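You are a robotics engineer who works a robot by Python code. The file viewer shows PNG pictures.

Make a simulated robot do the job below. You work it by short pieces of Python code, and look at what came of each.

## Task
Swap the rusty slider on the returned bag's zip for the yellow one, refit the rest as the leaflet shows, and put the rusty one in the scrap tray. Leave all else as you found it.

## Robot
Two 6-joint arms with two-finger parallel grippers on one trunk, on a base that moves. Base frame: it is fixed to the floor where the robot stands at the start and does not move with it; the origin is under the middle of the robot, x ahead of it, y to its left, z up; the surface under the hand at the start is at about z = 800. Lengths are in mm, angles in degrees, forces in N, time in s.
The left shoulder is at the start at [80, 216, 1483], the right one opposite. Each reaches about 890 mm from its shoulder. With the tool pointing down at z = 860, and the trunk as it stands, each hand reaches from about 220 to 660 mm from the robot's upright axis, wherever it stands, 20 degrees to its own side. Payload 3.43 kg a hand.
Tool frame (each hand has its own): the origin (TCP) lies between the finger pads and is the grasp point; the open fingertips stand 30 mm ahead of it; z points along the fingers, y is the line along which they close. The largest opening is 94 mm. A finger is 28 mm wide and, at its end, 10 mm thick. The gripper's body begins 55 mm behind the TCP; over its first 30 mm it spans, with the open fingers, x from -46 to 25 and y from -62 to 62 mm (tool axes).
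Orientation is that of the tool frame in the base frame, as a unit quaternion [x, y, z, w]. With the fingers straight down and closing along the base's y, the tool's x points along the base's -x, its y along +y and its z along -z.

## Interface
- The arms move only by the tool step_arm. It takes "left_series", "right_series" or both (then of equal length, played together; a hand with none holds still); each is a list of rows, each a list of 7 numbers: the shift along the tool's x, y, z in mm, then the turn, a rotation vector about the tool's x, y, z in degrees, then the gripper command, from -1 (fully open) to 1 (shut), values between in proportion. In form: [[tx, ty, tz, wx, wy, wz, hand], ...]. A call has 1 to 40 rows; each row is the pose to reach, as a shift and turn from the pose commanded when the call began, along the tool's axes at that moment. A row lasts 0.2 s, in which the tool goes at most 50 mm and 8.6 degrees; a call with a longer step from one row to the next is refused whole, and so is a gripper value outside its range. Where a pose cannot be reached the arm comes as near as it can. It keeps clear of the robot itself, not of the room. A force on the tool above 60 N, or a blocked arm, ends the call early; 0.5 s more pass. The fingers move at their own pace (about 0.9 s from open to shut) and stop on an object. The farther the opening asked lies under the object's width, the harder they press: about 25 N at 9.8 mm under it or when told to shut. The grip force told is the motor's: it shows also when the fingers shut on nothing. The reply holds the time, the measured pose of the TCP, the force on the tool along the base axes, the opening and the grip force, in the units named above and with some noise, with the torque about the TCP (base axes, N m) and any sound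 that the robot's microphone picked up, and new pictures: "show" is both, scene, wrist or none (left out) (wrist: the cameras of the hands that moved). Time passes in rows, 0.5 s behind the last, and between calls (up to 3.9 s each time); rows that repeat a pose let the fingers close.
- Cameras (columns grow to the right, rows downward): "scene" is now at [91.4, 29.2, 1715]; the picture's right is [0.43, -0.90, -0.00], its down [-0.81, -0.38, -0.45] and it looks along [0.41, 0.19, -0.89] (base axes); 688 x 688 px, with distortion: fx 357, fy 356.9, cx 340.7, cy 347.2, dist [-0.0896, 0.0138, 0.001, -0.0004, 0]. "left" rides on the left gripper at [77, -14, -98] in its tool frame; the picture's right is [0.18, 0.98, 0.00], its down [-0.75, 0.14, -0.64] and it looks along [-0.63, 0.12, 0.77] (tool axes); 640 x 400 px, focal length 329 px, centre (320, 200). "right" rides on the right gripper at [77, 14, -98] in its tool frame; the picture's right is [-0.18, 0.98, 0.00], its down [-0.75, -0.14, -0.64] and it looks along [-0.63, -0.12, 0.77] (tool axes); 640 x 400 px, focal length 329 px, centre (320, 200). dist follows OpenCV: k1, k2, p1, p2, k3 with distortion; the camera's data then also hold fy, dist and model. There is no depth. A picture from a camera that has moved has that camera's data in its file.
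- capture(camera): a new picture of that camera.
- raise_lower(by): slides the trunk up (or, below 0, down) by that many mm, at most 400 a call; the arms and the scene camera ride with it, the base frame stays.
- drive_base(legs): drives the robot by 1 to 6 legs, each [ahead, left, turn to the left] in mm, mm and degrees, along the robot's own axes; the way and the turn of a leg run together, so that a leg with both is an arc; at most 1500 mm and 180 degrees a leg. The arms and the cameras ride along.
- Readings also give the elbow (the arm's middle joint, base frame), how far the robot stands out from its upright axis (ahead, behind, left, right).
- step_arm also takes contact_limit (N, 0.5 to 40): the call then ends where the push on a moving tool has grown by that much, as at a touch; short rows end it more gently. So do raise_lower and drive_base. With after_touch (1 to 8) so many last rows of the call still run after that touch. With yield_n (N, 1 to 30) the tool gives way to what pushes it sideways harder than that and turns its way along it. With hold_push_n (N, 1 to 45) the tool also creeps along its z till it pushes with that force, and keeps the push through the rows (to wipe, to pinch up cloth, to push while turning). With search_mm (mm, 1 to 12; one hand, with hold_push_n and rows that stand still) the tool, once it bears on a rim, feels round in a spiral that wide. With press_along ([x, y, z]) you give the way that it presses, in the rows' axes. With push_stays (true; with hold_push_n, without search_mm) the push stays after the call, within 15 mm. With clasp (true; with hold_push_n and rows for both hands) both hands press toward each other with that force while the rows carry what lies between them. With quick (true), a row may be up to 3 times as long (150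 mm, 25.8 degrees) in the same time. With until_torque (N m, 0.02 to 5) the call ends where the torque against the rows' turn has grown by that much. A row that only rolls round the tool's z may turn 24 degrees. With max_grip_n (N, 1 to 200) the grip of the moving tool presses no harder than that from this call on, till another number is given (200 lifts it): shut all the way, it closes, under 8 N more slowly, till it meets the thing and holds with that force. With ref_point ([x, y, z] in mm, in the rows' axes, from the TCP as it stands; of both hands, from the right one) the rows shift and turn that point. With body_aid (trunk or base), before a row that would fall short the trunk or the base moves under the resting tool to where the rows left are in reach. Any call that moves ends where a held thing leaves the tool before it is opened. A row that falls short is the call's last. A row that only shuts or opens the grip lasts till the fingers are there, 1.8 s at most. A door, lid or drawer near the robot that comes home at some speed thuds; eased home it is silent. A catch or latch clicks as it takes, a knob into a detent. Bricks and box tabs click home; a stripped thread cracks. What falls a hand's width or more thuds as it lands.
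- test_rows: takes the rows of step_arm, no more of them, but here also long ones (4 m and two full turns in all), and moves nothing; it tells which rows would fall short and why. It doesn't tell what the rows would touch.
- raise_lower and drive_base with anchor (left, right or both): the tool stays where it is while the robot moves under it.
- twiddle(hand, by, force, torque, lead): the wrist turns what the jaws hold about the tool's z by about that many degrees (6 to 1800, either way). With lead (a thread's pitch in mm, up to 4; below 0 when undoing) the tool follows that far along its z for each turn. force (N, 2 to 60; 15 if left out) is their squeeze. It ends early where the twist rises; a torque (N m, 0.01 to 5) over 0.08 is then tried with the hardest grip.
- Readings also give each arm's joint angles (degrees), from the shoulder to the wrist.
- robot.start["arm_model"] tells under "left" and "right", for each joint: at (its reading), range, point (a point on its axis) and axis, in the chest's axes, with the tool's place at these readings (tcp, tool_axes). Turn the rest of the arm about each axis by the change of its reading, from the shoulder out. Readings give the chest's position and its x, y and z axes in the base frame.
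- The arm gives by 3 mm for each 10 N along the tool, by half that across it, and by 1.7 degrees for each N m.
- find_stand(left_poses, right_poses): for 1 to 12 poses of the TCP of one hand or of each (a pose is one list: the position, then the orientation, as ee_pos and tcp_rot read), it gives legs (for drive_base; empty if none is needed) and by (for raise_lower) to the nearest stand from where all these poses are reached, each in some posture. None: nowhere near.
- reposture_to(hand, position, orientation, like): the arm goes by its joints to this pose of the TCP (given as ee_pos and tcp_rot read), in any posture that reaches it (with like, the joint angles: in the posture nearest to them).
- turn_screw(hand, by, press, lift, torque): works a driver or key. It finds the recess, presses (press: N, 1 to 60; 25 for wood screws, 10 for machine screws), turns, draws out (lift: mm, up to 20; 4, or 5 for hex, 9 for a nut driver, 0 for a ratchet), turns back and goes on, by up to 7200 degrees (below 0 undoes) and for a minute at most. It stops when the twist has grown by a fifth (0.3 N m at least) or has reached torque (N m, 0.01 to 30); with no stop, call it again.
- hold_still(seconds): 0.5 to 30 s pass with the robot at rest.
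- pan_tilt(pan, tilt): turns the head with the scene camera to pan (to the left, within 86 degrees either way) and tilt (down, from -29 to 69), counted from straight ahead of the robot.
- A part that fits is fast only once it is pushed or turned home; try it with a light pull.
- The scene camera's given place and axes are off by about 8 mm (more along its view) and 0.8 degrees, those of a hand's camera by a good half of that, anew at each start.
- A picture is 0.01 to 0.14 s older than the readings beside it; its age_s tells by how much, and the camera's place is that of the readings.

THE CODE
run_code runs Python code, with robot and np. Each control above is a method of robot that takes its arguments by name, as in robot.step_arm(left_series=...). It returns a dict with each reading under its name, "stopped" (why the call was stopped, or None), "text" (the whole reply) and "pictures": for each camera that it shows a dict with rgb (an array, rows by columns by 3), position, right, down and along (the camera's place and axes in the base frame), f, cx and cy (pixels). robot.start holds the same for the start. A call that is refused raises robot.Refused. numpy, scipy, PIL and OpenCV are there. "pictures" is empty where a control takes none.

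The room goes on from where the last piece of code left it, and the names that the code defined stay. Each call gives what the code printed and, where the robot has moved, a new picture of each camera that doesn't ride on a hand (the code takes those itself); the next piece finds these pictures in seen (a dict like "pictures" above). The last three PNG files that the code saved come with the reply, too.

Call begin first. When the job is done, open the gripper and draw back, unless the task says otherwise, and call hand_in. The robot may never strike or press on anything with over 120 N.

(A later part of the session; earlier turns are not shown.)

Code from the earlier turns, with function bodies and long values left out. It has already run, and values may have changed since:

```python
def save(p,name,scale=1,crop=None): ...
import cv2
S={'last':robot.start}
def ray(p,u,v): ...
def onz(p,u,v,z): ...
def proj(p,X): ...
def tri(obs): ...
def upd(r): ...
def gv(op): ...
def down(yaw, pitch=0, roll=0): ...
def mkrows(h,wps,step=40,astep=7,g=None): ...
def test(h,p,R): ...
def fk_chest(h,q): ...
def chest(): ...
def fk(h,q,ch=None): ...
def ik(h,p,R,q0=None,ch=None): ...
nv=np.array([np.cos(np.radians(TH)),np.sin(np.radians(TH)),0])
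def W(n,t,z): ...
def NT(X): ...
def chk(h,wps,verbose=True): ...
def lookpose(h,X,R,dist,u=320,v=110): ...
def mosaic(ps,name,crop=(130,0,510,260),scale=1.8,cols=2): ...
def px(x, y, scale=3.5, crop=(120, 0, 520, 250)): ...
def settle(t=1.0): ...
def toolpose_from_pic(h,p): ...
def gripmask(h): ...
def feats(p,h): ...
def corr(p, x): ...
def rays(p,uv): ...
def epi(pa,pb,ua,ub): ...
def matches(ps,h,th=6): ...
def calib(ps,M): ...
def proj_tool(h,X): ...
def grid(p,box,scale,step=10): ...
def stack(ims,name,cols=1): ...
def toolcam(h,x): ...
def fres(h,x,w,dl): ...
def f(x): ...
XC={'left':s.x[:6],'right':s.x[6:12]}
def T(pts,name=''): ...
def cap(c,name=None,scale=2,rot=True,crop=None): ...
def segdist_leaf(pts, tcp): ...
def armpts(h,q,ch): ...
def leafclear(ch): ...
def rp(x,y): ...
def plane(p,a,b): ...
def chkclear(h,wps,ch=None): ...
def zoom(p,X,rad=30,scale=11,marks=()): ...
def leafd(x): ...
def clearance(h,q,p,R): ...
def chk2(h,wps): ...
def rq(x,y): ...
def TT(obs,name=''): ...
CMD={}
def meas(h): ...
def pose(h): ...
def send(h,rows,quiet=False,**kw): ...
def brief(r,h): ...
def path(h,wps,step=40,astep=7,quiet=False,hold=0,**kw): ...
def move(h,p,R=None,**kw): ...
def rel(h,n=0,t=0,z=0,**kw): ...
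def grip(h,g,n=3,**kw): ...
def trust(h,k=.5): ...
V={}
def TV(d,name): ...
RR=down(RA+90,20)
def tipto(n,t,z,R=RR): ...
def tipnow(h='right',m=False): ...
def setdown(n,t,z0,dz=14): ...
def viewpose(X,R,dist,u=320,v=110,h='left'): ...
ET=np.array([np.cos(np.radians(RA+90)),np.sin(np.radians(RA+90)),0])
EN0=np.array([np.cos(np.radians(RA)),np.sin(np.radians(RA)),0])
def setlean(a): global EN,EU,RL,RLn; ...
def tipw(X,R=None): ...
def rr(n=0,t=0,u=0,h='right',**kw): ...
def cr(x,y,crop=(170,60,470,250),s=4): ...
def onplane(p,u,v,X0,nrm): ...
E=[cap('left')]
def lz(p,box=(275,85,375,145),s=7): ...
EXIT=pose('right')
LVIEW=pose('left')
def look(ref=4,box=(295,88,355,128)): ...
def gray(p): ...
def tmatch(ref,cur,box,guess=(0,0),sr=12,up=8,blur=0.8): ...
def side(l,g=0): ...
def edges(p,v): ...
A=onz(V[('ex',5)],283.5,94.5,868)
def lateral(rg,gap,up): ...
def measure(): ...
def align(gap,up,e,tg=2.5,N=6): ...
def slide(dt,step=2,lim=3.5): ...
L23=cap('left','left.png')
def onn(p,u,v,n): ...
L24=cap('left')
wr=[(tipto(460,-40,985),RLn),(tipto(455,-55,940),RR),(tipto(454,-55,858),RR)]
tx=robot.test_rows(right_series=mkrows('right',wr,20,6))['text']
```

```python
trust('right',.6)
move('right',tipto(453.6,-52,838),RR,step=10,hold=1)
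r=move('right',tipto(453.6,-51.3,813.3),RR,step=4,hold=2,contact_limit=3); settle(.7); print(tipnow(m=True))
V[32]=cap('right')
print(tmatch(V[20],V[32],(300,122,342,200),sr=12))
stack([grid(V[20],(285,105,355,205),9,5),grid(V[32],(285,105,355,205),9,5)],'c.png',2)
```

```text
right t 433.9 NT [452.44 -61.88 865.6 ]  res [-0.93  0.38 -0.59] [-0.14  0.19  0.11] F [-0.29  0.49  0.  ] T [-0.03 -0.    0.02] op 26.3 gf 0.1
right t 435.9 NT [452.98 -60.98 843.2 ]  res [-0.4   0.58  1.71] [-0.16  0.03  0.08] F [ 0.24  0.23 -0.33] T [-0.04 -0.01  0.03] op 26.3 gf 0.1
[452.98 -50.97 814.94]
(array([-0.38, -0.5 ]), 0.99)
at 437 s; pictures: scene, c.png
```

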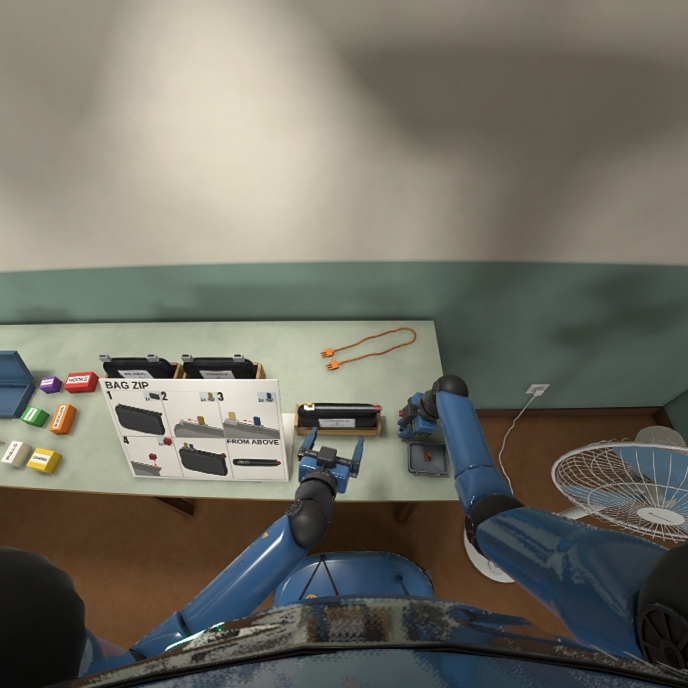

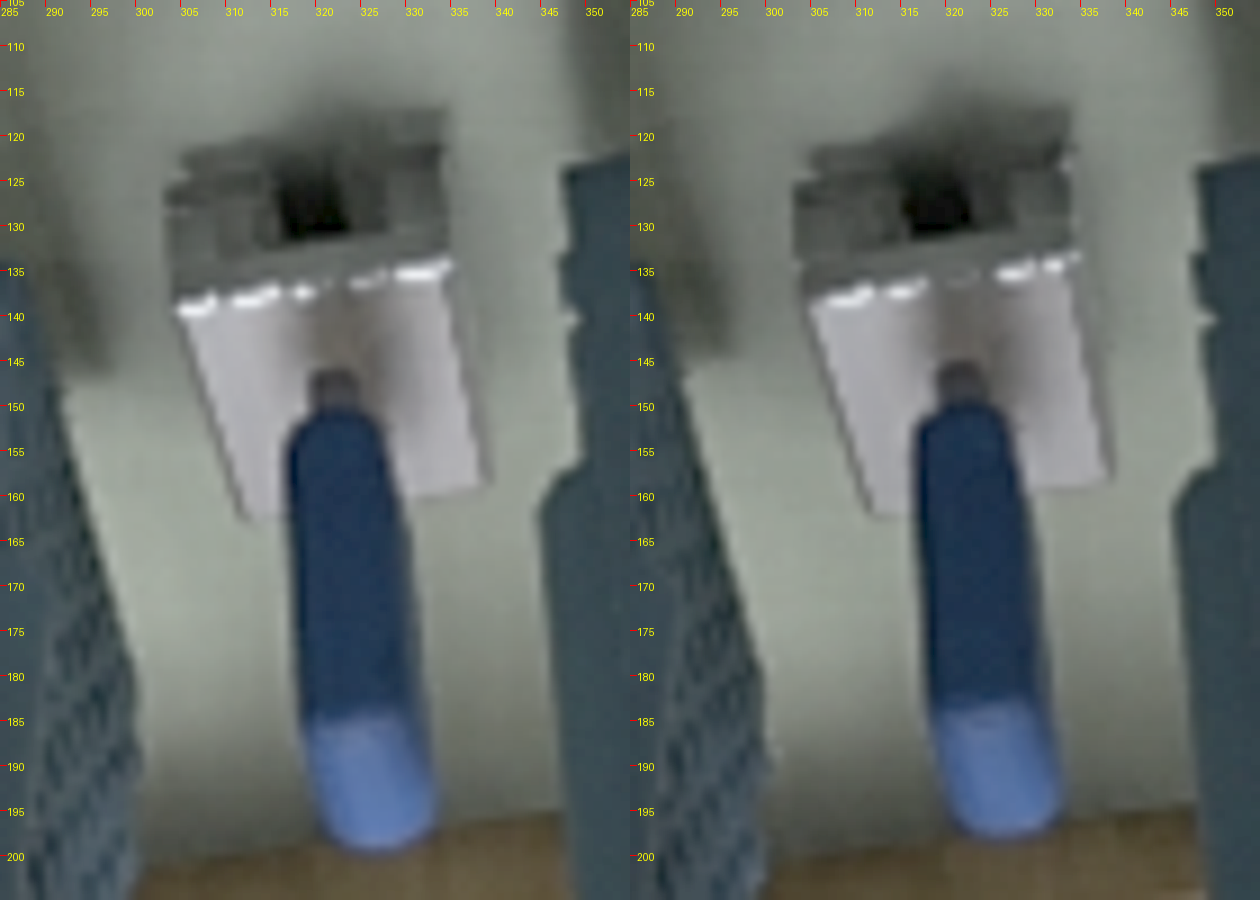

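```python
grip('right',gv(11),2)
grip('right',1,4)
rel('right',z=30,step=8)
wr=[(tipto(455,-48,930),RR),(EXIT[0]-22*ET,RLn),(EXIT[0]-6*ET+.8*EN,RLn)]
assert chk2('right',wr); r=path('right',wr,step=12,astep=3,hold=2); assert not r['stopped']
path('left',[LVIEW],step=20,hold=2); settle(1)
def lateral(rg,gap,up):
    ref=V[('ex',5)]
    def pr(n,t):
        q=dict(ref); q['position']=ref['position']+t*ET+n*EN+(up-1.47)*EU; return proj(q,A)-proj(ref,A)
    t0=1.5-gap+2; p0=pr(0,t0)
    d,c=tmatch(ref,rg,(272,88,293,104),guess=(int(p0[0]),int(p0[1])),sr=7)
    x=np.linalg.solve(np.array([pr(1,t0)-p0,pr(0,t0+1)-p0]).T,d-p0)
    print('rack shift',d,c,'lateral error %.2f  t resid %.1f'%tuple(x)); return x[0]
gap,up,e,l,rg=measure()
l,rg=look()
```

```text
right t 437.8 NT [453.08 -61.01 843.7 ]  res [-0.3   0.55  2.21] [-0.41 -0.01  0.07] F [-0.25  0.03  0.12] T [-0.01 -0.01 -0.02] op 11.1 gf 0.1
right t 439.6 NT [452.57 -60.98 843.3 ]  res [-0.81  0.58  1.81] [-0.26 -0.02 -0.02] F [0.2  0.14 0.29] T [ 0.02 -0.01  0.01] op 5.2 gf 24.2
right t 440.8 NT [454.14 -62.1  873.8 ]  res [ 0.77 -0.54  2.31] [-0.24  0.14  0.01] F [ 0.19 -0.87 -0.4 ] T [-0.04  0.02  0.01] op 5.2 gf 24.2
right ik 0 qend [ -4.7    5.8    0.    93.97  19.19 -90.85 -83.45] leaf clearance arm/hand [286 230] at [6 6] of 7
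right t 443.8 NT [458.52 -23.19 976.  ]  res [-0.42 -0.38  2.28] [0.03 0.26 0.11] F [0.45 0.51 0.01] T [-0.   -0.01  0.02] op 5.2 gf 24.2
left t 445.7 NT [361.84  26.03 985.  ]  res [ 0.01 -0.18  1.34] [0.48 0.24 0.1 ] F [ 0.02 -0.25 -0.3 ] T [-0.01 -0.04  0.03] op 93.8 gf 0.1
rail shift [ 6.62 -1.5 ] 1.0 slider shift [-6.5  -2.38] 0.89 gap 10.2  height error 2.02
rack shift [0.75 5.75] 1.0 lateral error -0.99  t resid 1.2
[461.96 -13.29 947.8 ] [462.51 -12.62 945.73]
at 448 s; pictures: scene, c.png, b.png
```

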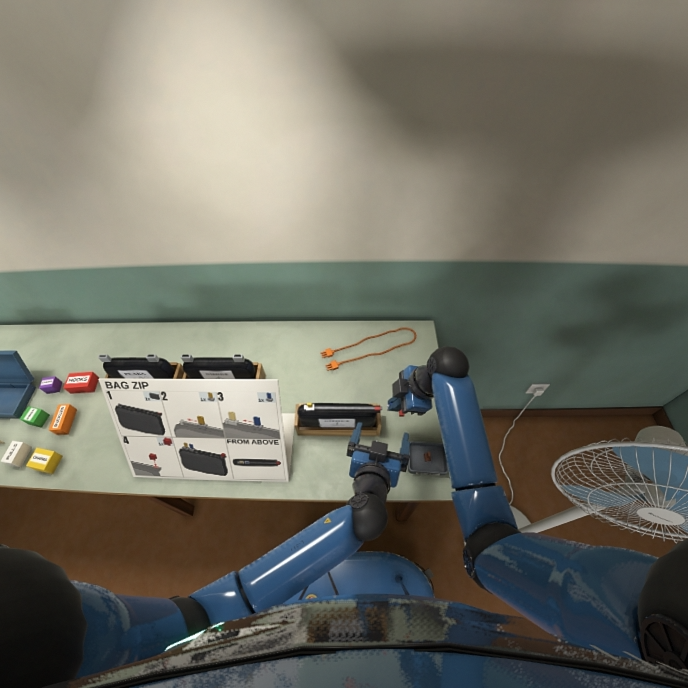

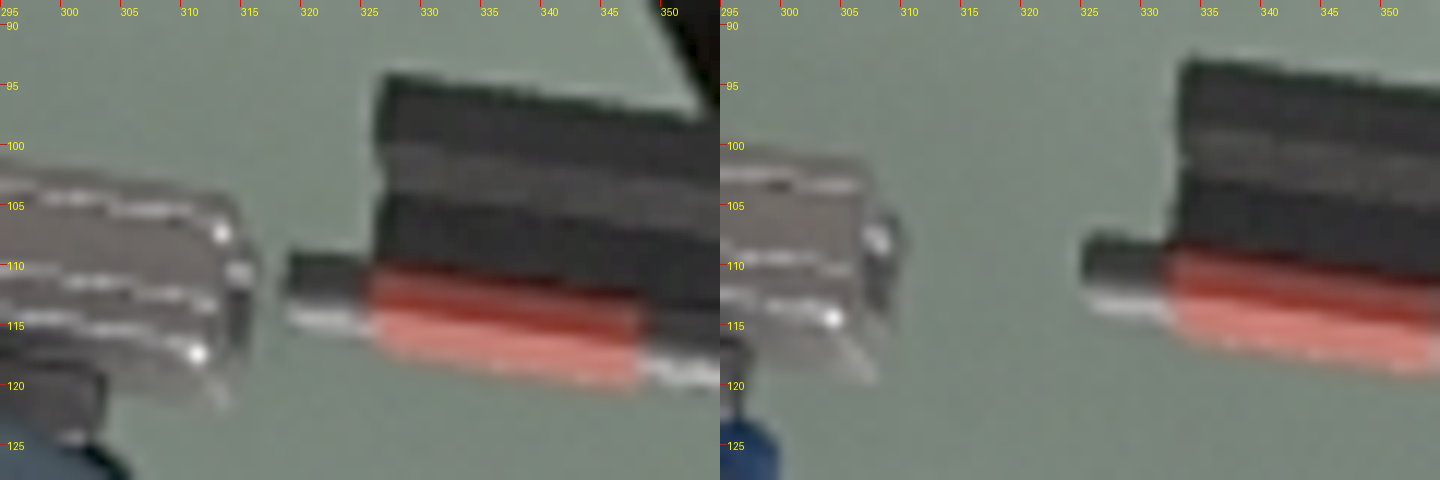

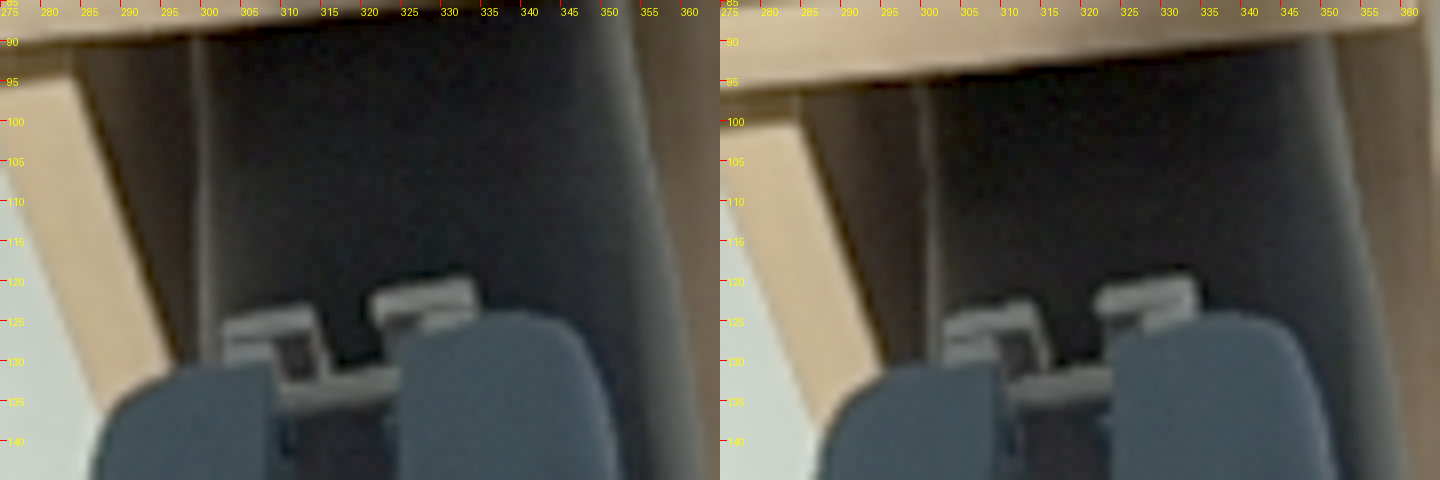

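```python
def side(l,g=0):
    dr,c1=tmatch(E[4],l,(325,90,350,106),guess=(5,0),sr=9)
    ds,c2=tmatch(E[4],l,(284,96,314,121),guess=(g,int(g*.13)),sr=16)
    d=ds-dr; gap=(2.2-d[0])/1.5; up=(d[1]-.13*d[0]+2.2)/1.5
    print('rail shift',dr,c1,'slider shift',ds,c2,'gap %.1f  height error %.2f'%(gap,up)); return gap,up
tg=2.3
for i in range(7):
    rr(n=-e,t=gap-tg,u=-(up-.4),step=1,hold=1,quiet=True)
    gap,up,e,l,rg=measure()
    if abs(up-.4)<.3 and abs(e)<.45 and gap<tg+1: break
l,rg=look()
```

```text
rail shift [ 6.62 -1.5 ] 1.0 slider shift [ 6.62 -4.12] 0.9 gap 1.5  height error -0.28
rack shift [ 1.25 -1.  ] 1.0 lateral error 1.47  t resid 0.1
rail shift [ 6.62 -1.5 ] 1.0 slider shift [ 5.12 -4.12] 0.91 gap 2.5  height error -0.15
rack shift [-1.75 -0.38] 1.0 lateral error -0.69  t resid 0.9
rail shift [ 6.62 -1.5 ] 1.0 slider shift [ 5.   -2.75] 0.91 gap 2.6  height error 0.77
rack shift [ 0.   -1.25] 1.0 lateral error 0.46  t resid 0.7
rail shift [ 6.62 -1.5 ] 1.0 slider shift [ 6.38 -3.25] 0.89 gap 1.6  height error 0.32
rack shift [-1.75 -1.88] 1.0 lateral error -0.45  t resid 0.9
rail shift [ 6.62 -1.5 ] 1.0 slider shift [ 6.38 -3.25] 0.89 gap 1.6  height error 0.32
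rack shift [-1.75 -2.  ] 1.0 lateral error -0.42  t resid 1.0
[462.9  -5.9 946.4] [462.93  -5.8  945.08]
at 456 s; pictures: scene, c.png, b.png
```

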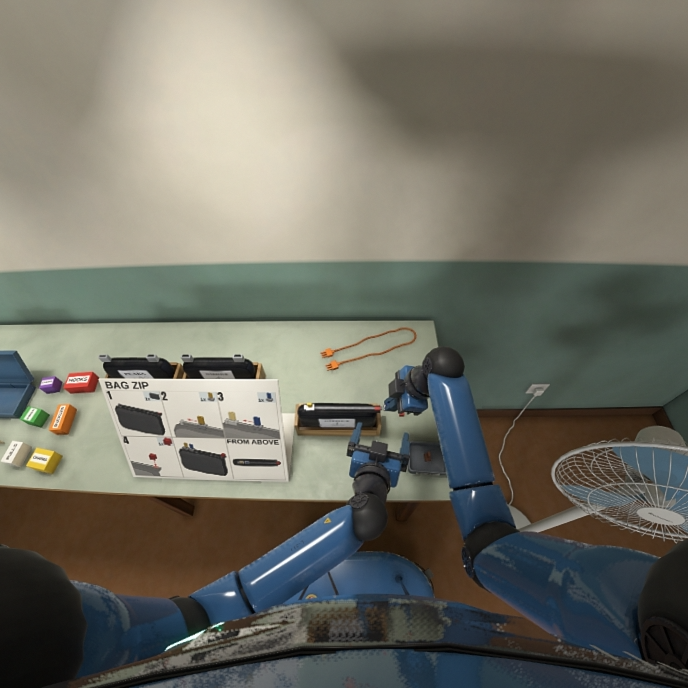

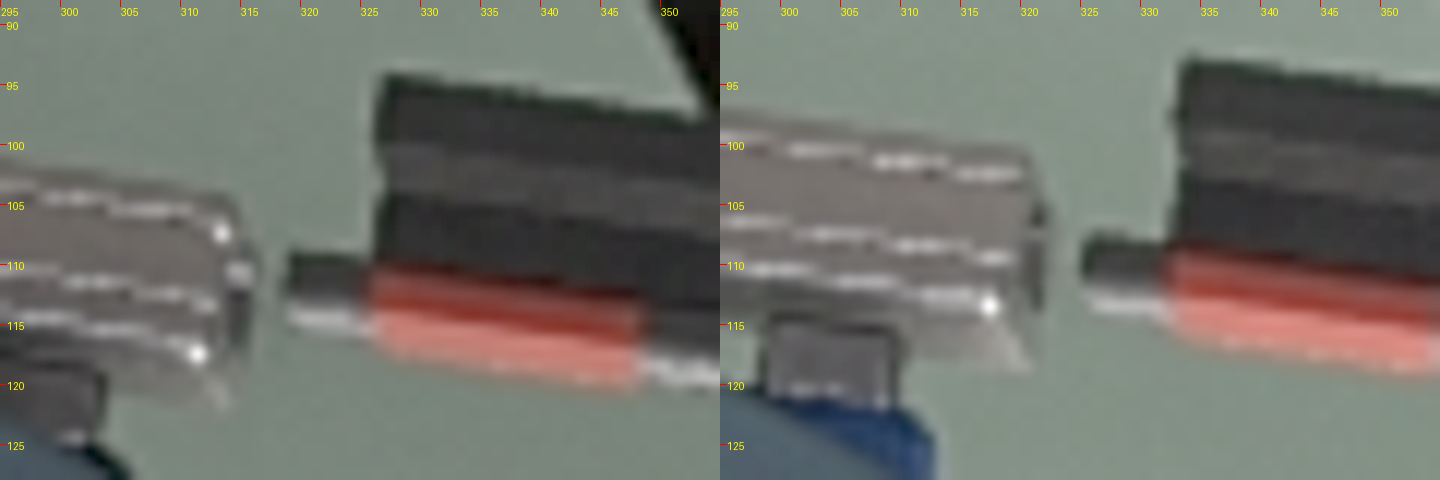

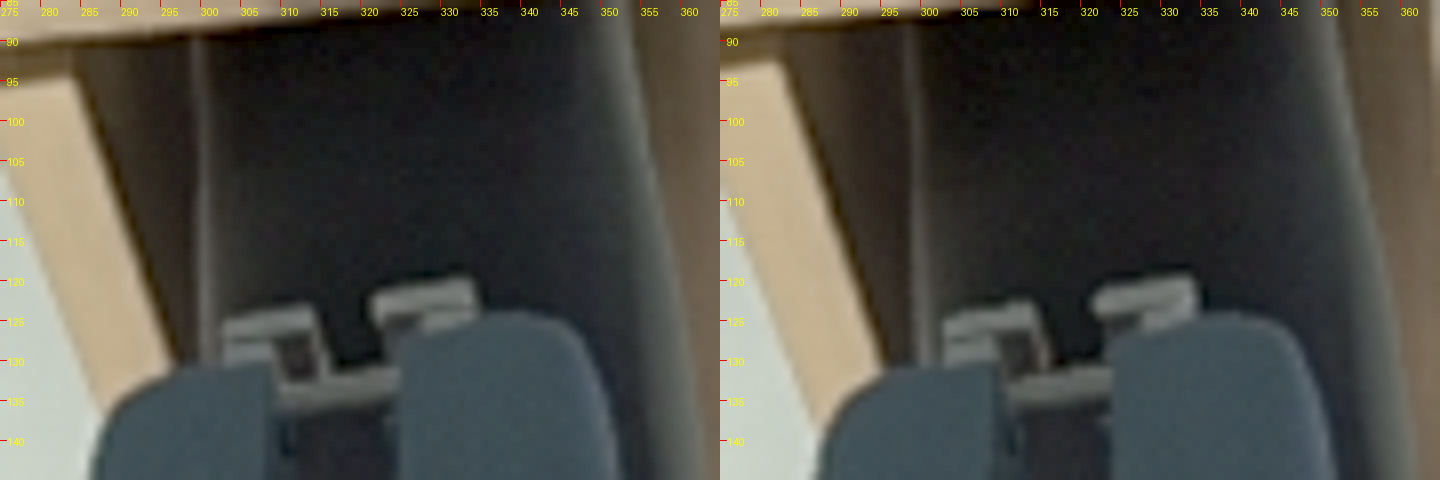

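```python
r=rr(t=5,step=1,hold=3,contact_limit=3)
l,rg=look(3,(305,88,365,128)); side(l,13)
```

```text
right t 457.8 NT [459.07 -11.26 973.6 ]  res [-0.42 -0.27  0.53] [0.03 0.26 0.11] F [ 0.11 -0.96  0.55] T [-0.03 -0.04  0.  ] op 5.2 gf 24.4
[462.48  -1.05 945.6 ] [463.04  -0.8  945.08]
rail shift [ 9.   -1.12] 1.0 slider shift [13.5  -2.62] 0.88 gap -1.5  height error 0.08
at 459 s; pictures: scene, c.png, b.png
```

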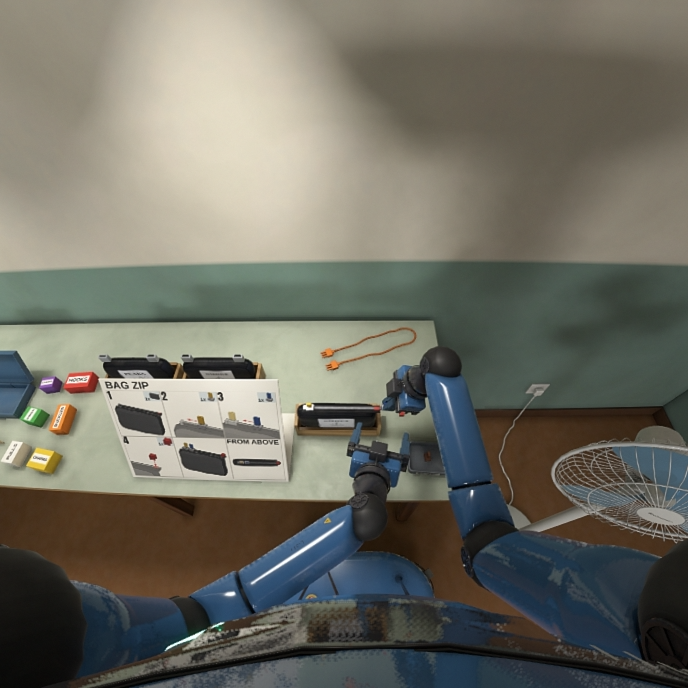

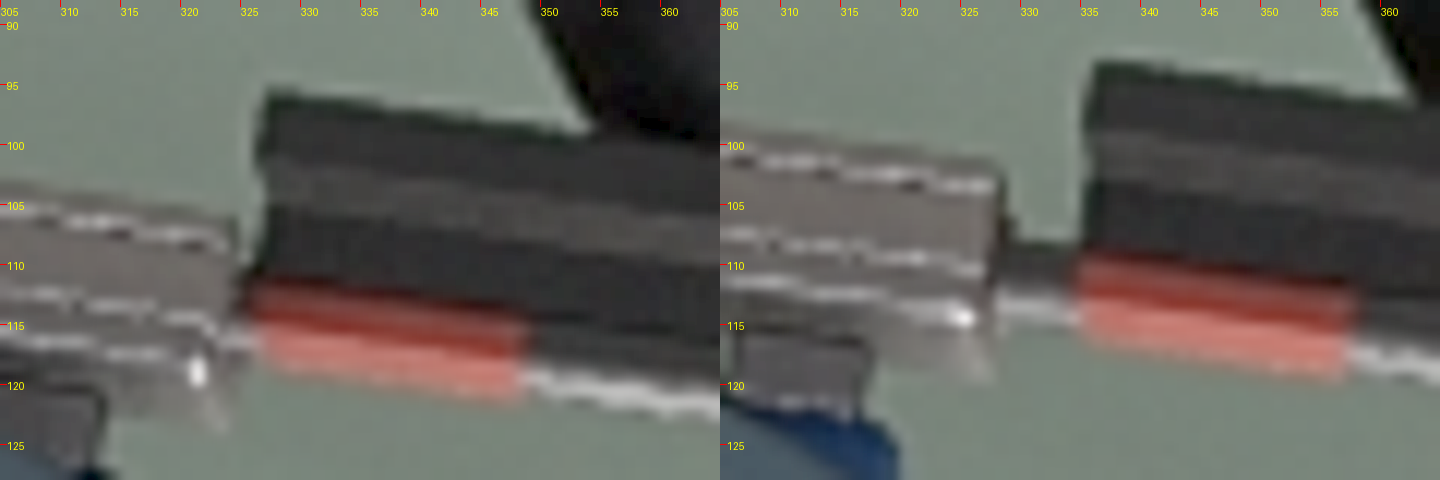

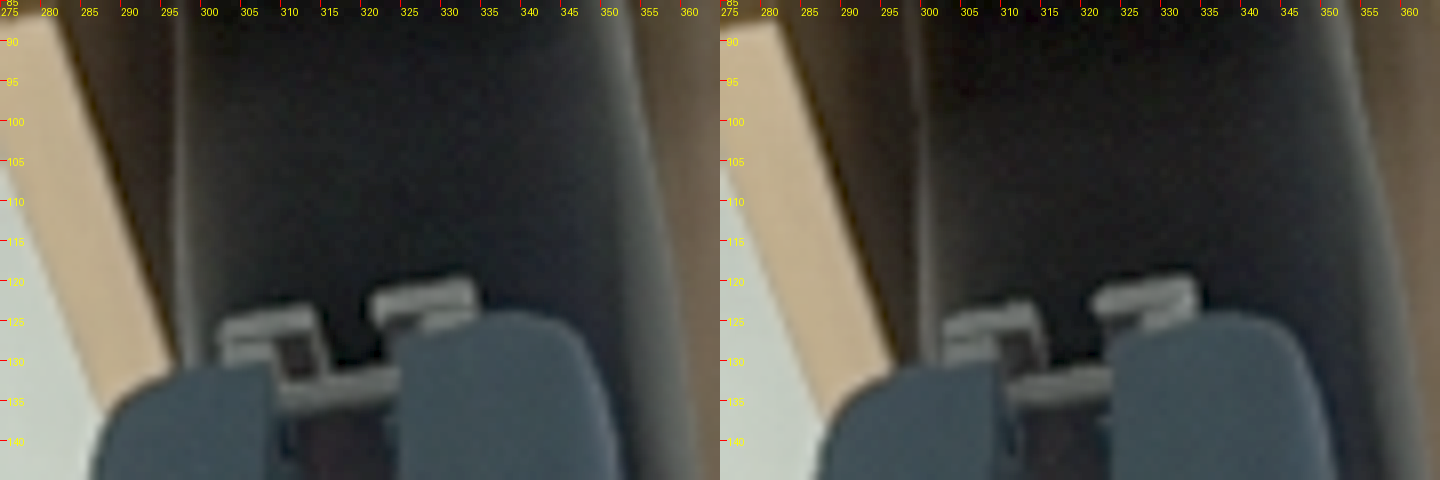

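```python
def side(l,g=6):
    dr,c1=tmatch(E[4],l,(325,90,350,106),guess=(8,0),sr=9)
    ds,c2=tmatch(E[4],l,(284,96,314,121),guess=(g,int(g*.13)),sr=16)
    d=ds-dr; gap=(2.2-d[0])/1.5+1.5; up=(d[1]-.13*d[0]+2.2)/1.5
    print('rail shift',dr,c1,'slider shift',ds,c2,'true gap %.1f  height error %.2f'%(gap,up)); return gap,up
rr(t=-1.5,u=.6,hold=1,quiet=True)
gap,up,e,l,rg=measure()
for i in range(6):
    if abs(up-.75)<.25 and abs(e)<.5: break
    rr(n=-e*.7,t=min(gap-1.2,1),u=-(up-.75)*.8,step=1,hold=1,quiet=True)
    gap,up,e,l,rg=measure()
l,rg=look(3,(305,88,365,128))
```

```text
rail shift [ 8.88 -1.12] 1.0 slider shift [13.25 -1.38] 0.89 true gap 0.1  height error 0.92
rack shift [-2.   -7.75] 1.0 lateral error 0.59  t resid 3.7
rail shift [ 8.88 -1.12] 1.0 slider shift [10.12 -1.75] 0.9 true gap 2.1  height error 0.94
rack shift [-1.75 -5.5 ] 1.0 lateral error 0.24  t resid 3.9
[462.74  -3.69 946.1 ] [462.52  -3.44 945.49]
at 462 s; pictures: scene, c.png, b.png
```

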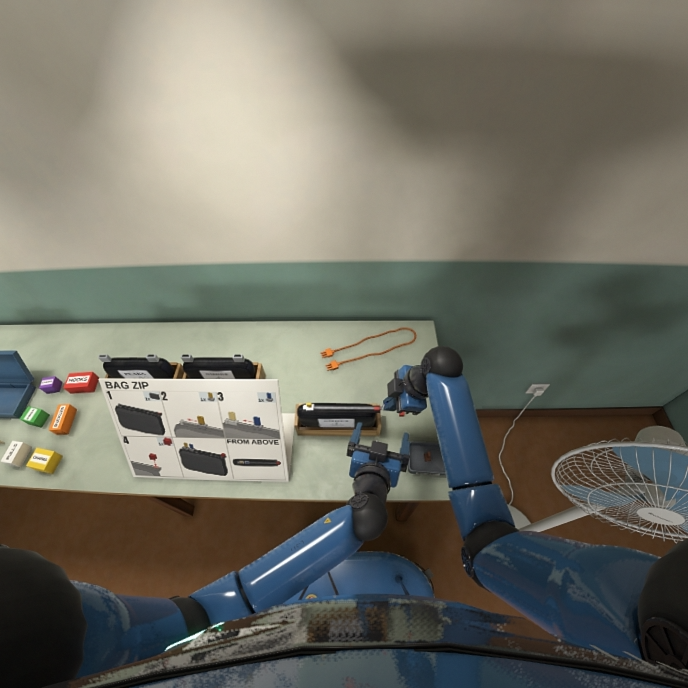

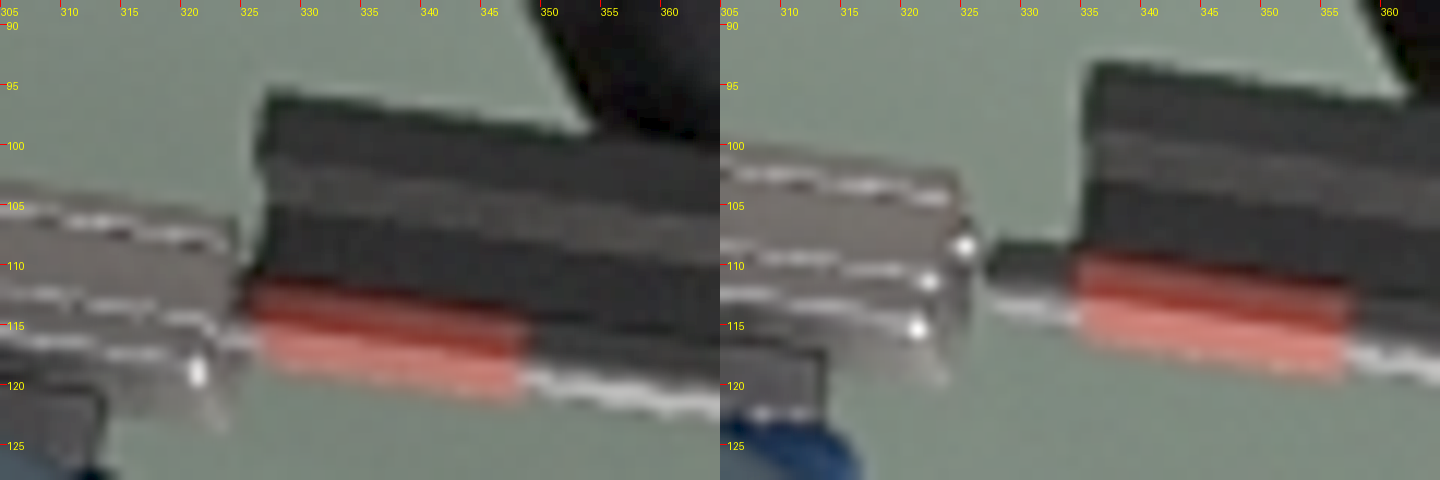

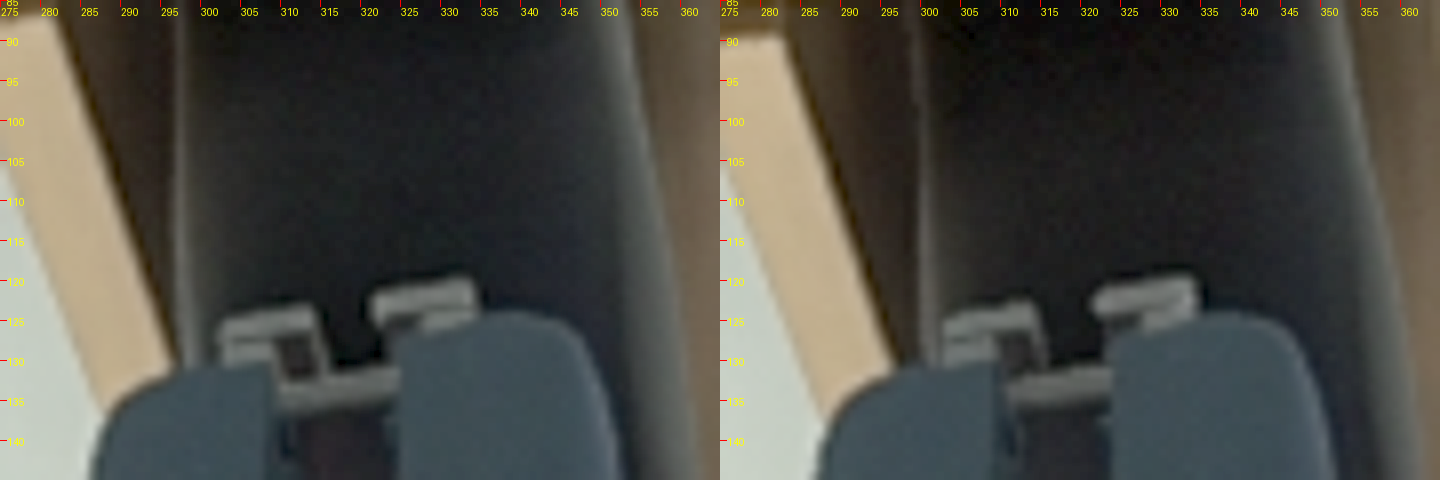

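```python
r=rr(t=4.5,u=-.3,step=.75,hold=3,contact_limit=3)
l,rg=look(3,(305,88,365,128)); side(l,15)
```

```text
right t 463.9 NT [460.01 -10.77 973.8 ]  F [-0.17 -0.68 -0.7 ] T [-0.02 -0.01 -0.03] op 5.2 gf 24.8
  > stopped in row 8 (right hand): the force on the tool changed by as much as was asked; the commanded pose now lies on the row's line, as far along as the tool got
[463.33  -0.54 945.8 ] [463.33  -0.54 945.8 ]
rail shift [ 9.62 -0.75] 1.0 slider shift [14.   -1.62] 0.89 true gap 0.1  height error 0.50
at 465 s; pictures: scene, c.png, b.png
```

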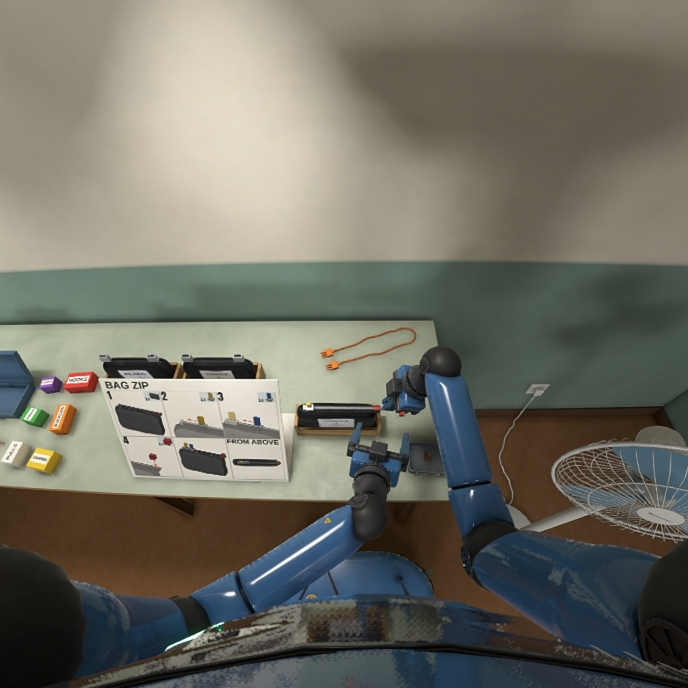

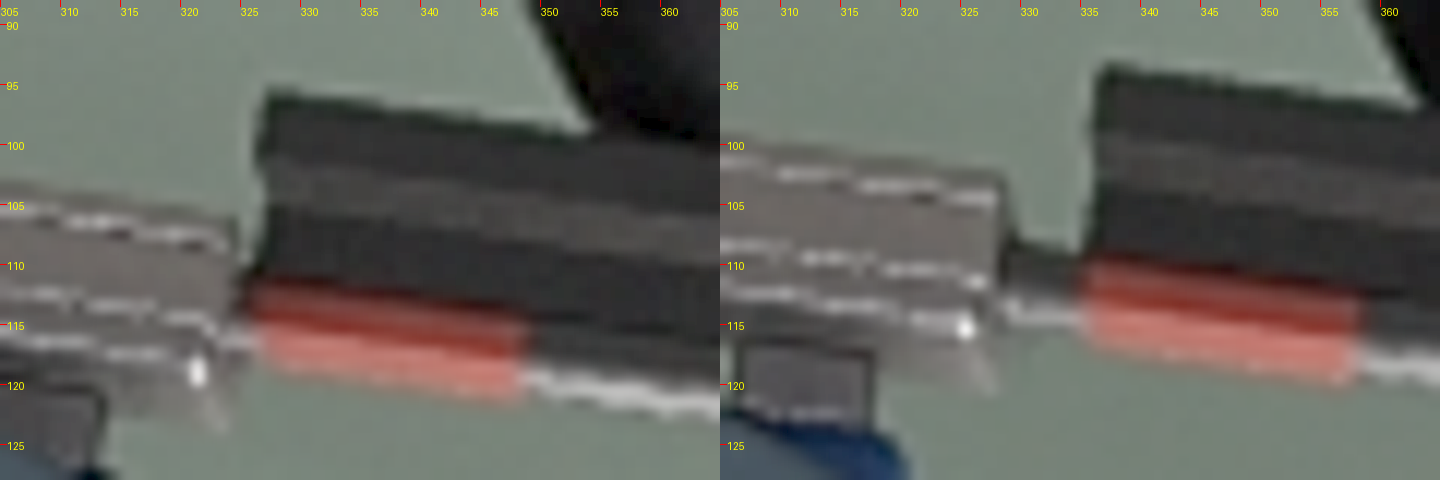

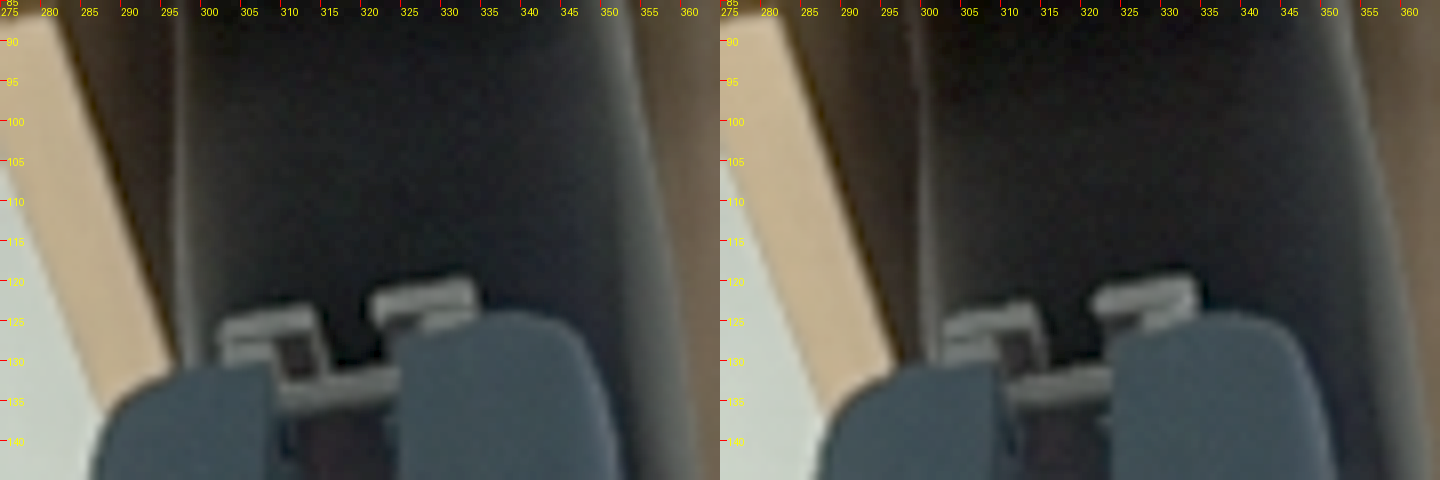

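```python
CMD['right']=meas('right')
rr(t=-4,step=2,hold=1)
gap,up,e0,l,rg0=measure()
PRE=pose('right')
rr(u=11,step=3); r=rr(t=32,step=4,hold=2,contact_limit=3); settle(.8)
V[33]=cap('right'); L26=cap('left','left.png')
stack([grid(V[18],(265,70,375,150),7,5),grid(V[33],(265,70,375,150),7,5)],'b.png',2)
```

```text
right t 465.3 NT [460.92 -14.92 973.4 ]  res [ 1.09 -0.18 -0.4 ] [ 0.09 -0.08 -0.08] F [0.68 0.24 0.6 ] T [0. 0. 0.] op 5.2 gf 24.2
rail shift [ 9.12 -1.12] 1.0 slider shift [ 8.25 -3.12] 0.89 true gap 3.6  height error 0.21
rack shift [ 0.12 -2.62] 1.0 lateral error 1.00  t resid 3.3
right t 467.2 NT [457.94 -14.48 985.3 ]  res [-0.59  0.24  0.58] [0. 0. 0.] F [-0.36 -0.22 -0.5 ] T [ 0.02  0.01 -0.01] op 5.2 gf 24.5
right t 469.3 NT [460.46  17.48 983.5 ]  res [ 1.23  0.21 -1.22] [0. 0. 0.] F [-0.14 -0.14 -0.44] T [0.   0.02 0.  ] op 5.2 gf 24.3
at 470 s; pictures: scene, left.png, b.png
```

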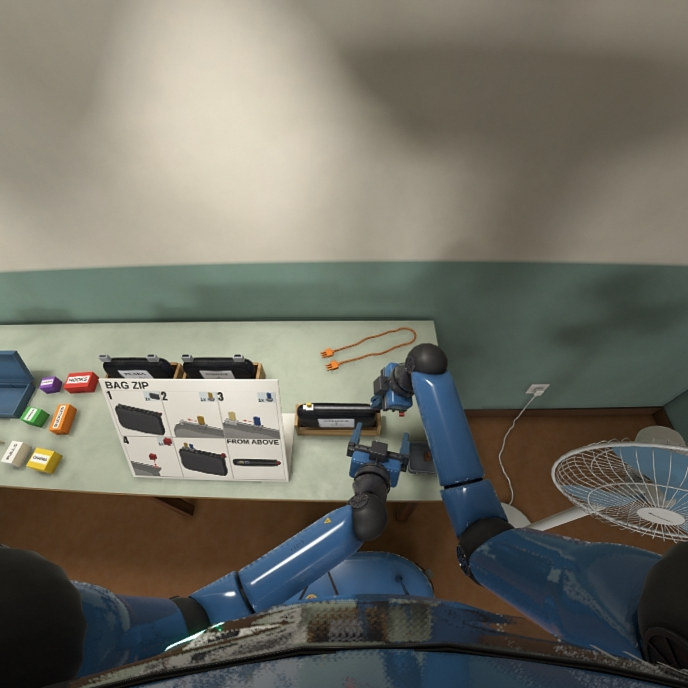

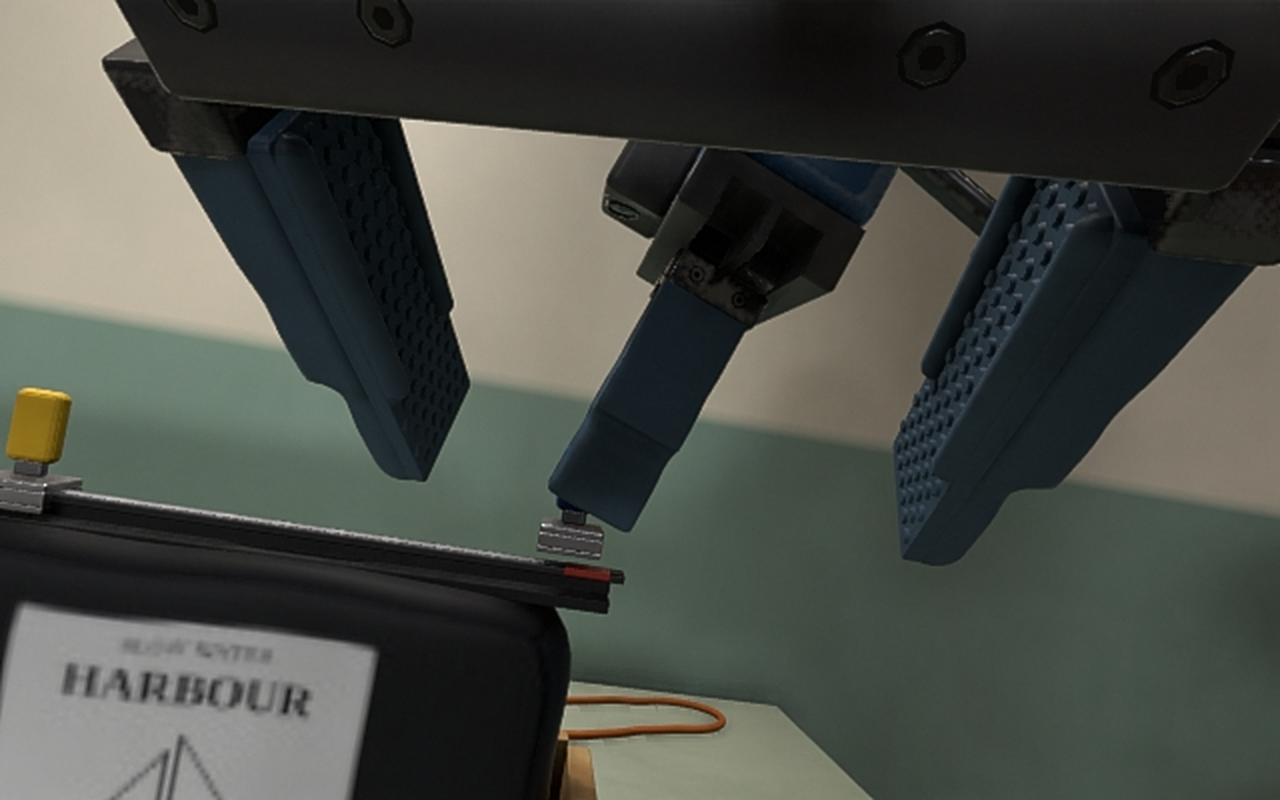

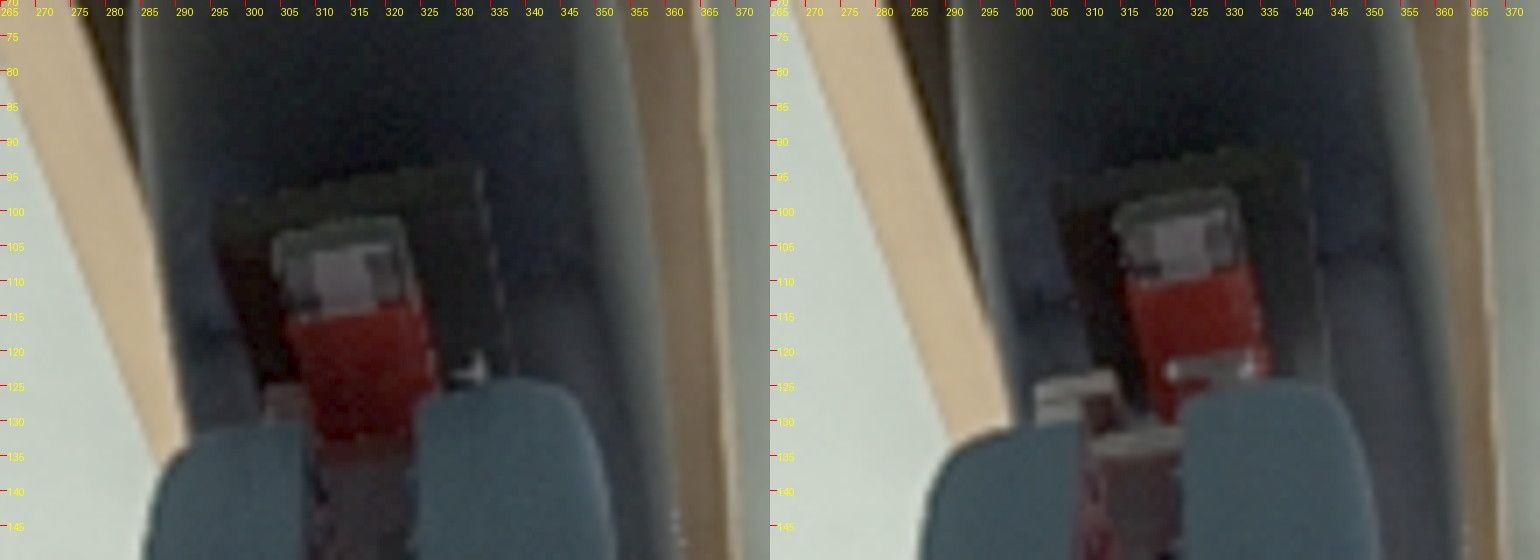

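```python
tcam=toolcam('right',XC['right'])
EUt=RLn.inv().apply(EU); ETt=RLn.inv().apply(ET); ENt=RLn.inv().apply(EN)
def intool(u,v,h):  # point on the plane h mm below the fingertip centre, as n,t
    X=onplane(tcam,u,v,np.array([0,0,30.])-h*EUt,EUt)-[0,0,30]; return np.array([X@ENt,X@ETt])
for h in (7,8.5): print('V18 seat',intool(315.3,114,h),'width',intool(306,115.5,h)-intool(324.5,112.5,h),'flange',(intool(295,102,h+6.5)+intool(333.5,97.5,h+6.5))/2)
for h in (17,19): print('V33 seat',intool(325.2,109,h),'width',intool(316.3,110.5,h)-intool(334,107.5,h),'flange',(intool(305.5,99,h+6.5)+intool(341.5,94,h+6.5))/2)
print('slider lips now',intool(318.3,121.8,14.5),'before',intool(318.3,122.3,14))
print('world seat V18',NT(onz(V[18],315.3,114,939)),'V33',NT(onz(V[33],325.2,109,937.5)),'V14',NT(onz(V[14],331,142.4,937.5)))
for p_,uv in [(V[18],(276.5,85)),(V[33],(282.5,85)),(V[18],(365.5,85)),(V[33],(365.5,85))]: print(NT(onz(p_,*uv,868 if uv[0]<300 else 835)))
```

```text
V18 seat [ -0.66 -19.87] width [ 8.16 -0.08] flange [ -0.88 -21.97]
V18 seat [ -0.46 -18.41] width [ 8.28 -0.08] flange [ -0.7  -20.62]
V33 seat [ -4.46 -12.2 ] width [ 8.41 -0.02] flange [ -4.32 -13.97]
V33 seat [ -4.29 -10.29] width [ 8.55 -0.02] flange [ -4.16 -12.19]
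slider lips now [-0.16 -7.27] before [-0.17 -7.45]
world seat V18 [463.45  11.92 939.  ] V33 [463.6   15.87 937.5 ] V14 [463.64  11.77 937.5 ]
[503.95  52.68 868.  ]
[505.03  56.52 868.  ]
[447.59  89.6  835.  ]
[449.38  93.29 835.  ]
at 470 s; pictures: none, as the robot has not moved
```

```python
brief(S['last'],'right'); print(tipnow(m=True),tipnow())
print('ori vs RLn',NT((meas('right')[1]*RLn.inv()).as_rotvec(degrees=True)),NT((pose('right')[1]*RLn.inv()).as_rotvec(degrees=True)))
print(V[33]['age_s'],NT(V[33]['position']),NT(meas('right')[0]+meas('right')[1].apply(tcam['position'])))
settle(1); V[34]=cap('right'); brief(S['last'],'right'); print(tmatch(V[33],V[34],(305,92,343,118)))
print(NT(RLn.apply([0,1,0])),NT(EN),ENt,ETt,EUt)
```

```text
right t 470.1 NT [460.55  17.46 983.6 ]  res [ 1.33  0.18 -1.12] [0. 0. 0.] F [-0.23  0.27  0.06] T [0.02 0.04 0.03] op 5.2 gf 24.4
[463.97  27.66 955.6 ] [462.64  27.48 956.72]
ori vs RLn [0.03 0.26 0.11] [0.03 0.26 0.11]
0.035 [ 438.    -93.99 1051.09] [ 436.11  -94.13 1051.46]
right t 471.1 NT [460.58  17.55 983.6 ]  res [ 1.35  0.28 -1.12] [0. 0. 0.] F [-0.15  0.07 -0.09] T [-0.02 -0.    0.01] op 5.2 gf 24.1
(array([0., 0.]), 0.99)
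[-0.99  0.02 -0.12] [ 0.99 -0.02  0.12] [ 0. -1. -0.] [-0.94 -0.    0.34] [-0.34 -0.   -0.94]
at 471 s; pictures: scene
```

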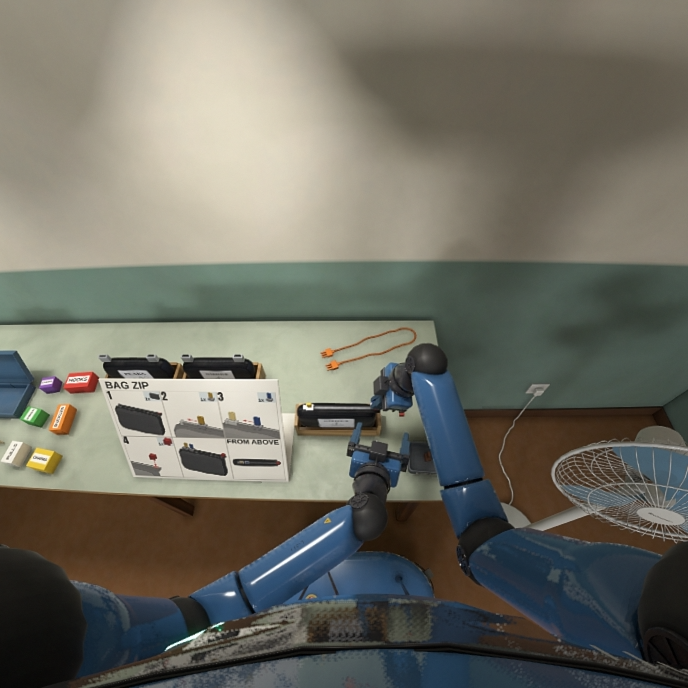

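```python
# virtual camera: tool at nominal orientation, fingertip centre at the origin
def vcam():
    return dict(position=RLn.apply(tcam['position']-[0,0,30]),right=RLn.apply(tcam['right']),down=RLn.apply(tcam['down']),along=RLn.apply(tcam['along']),f=328.6,cx=320.,cy=200.)
VC=vcam()
def edgeu(p,v,u0,u1,sign):
    g=cv2.GaussianBlur(gray(p),(0,0),.8)[v]; d=sign*np.gradient(g); i=u0+np.argmax(d[u0:u1])
    return i+.5+.5*(d[i-1]-d[i+1])/(d[i-1]-2*d[i]+d[i+1]),d[i]
def rackn(p,up,vs):
    # up: slider height above the centred threading height
    ztip=937.5+8.2+up; out=[]
    for v in vs:
        u,s=edgeu(p,v,270,302,-1); X=onz(VC,u,v+.5,868-ztip); 
        u2,s2=edgeu(p,v,358,380,1); X2=onz(VC,u2,v+.5,835-ztip)
        out.append([u,X@EN0,u2,X2@EN0])
    return np.array(out)
ds,c=tmatch(E[4],L26,(284,96,314,121),guess=(55,20),sr=16); dr,c1=tmatch(E[4],L26,(325,90,350,106),guess=(8,0),sr=9); d=ds-dr
up33=(d[1]-.13*d[0]+2.2)/1.5-.5; print(ds,c,dr,up33)
a33=rackn(V[33],up33,range(100,124,4)); print(a33)
X=onz(VC,325.2,109,-(8.2+up33)); print('rail n',X@EN0,'slider lips n',onplane(VC,318.3,121.8,-14.5*EU,EU)@EN0, 'channel n',(-9.7*EU)@EN0)
a0=rackn(rg0,.21-.5,range(104,124,4)); print(a0)
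a5=rackn(V[('ex',5)],1.47-.5,range(104,124,4)); print(a5.mean(0))
a3=rackn(V[('ex',3)],.5,range(104,124,4)); print(a3.mean(0))
```

```text
[56.12 30.75] 0.57 [ 9.25 -1.  ] 18.070833333333333
[[290.65  39.07 366.26 -17.47]
 [291.92  39.11 366.48 -17.43]
 [293.09  39.21 366.62 -17.31]
 [294.36  39.25 366.69 -17.13]
 [296.3   38.72 367.4  -17.53]
 [297.58  38.75 367.62 -17.48]]
rail n -0.5836092780491039 slider lips n 1.5572526816010064 channel n 1.148518492573059
[[288.32  35.45 366.71 -18.3 ]
 [289.58  35.52 367.24 -18.52]
 [291.04  35.44 367.53 -18.54]
 [292.32  35.5  367.63 -18.41]
 [293.58  35.58 367.66 -18.2 ]]
[290.02  36.65 367.16 -18.19]
[289.94  36.54 367.33 -18.35]
at 471 s; pictures: none, as the robot has not moved
```

```python
stack([grid(L26,(320,88,385,148),14,5)],'c.png')
for up33 in (9.5,10.5,11.5):
    a33=rackn(V[33],up33,range(100,124,4)).mean(0); X=onz(VC,325.2,109,-(8.2+up33))@EN0
    print(up33,'rail-back edge',X-a33[1],'rail-front edge',X-a33[3],'t',onz(VC,325.2,109,-(8.2+up33))@ET)
a18=rackn(V[18],1.5,range(100,124,4)).mean(0); X=onz(VC,315.3,114,-8.5)@EN0; print('V18',X-a18[1],X-a18[3],'rail n',X)
```

```text
9.5 rail-back edge -38.47435749467553 rail-front edge 15.354541625351658 t -11.917395423566212
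10.5 rail-back edge -38.60594969338375 rail-front edge 15.523883456170914 t -10.945167100191524
11.5 rail-back edge -38.73754189209196 rail-front edge 15.693225286990168 t -9.972938776816823
V18 -37.36810942923365 18.44726248461888 rail n 0.5474711363721542
at 471 s; pictures: c.png
```

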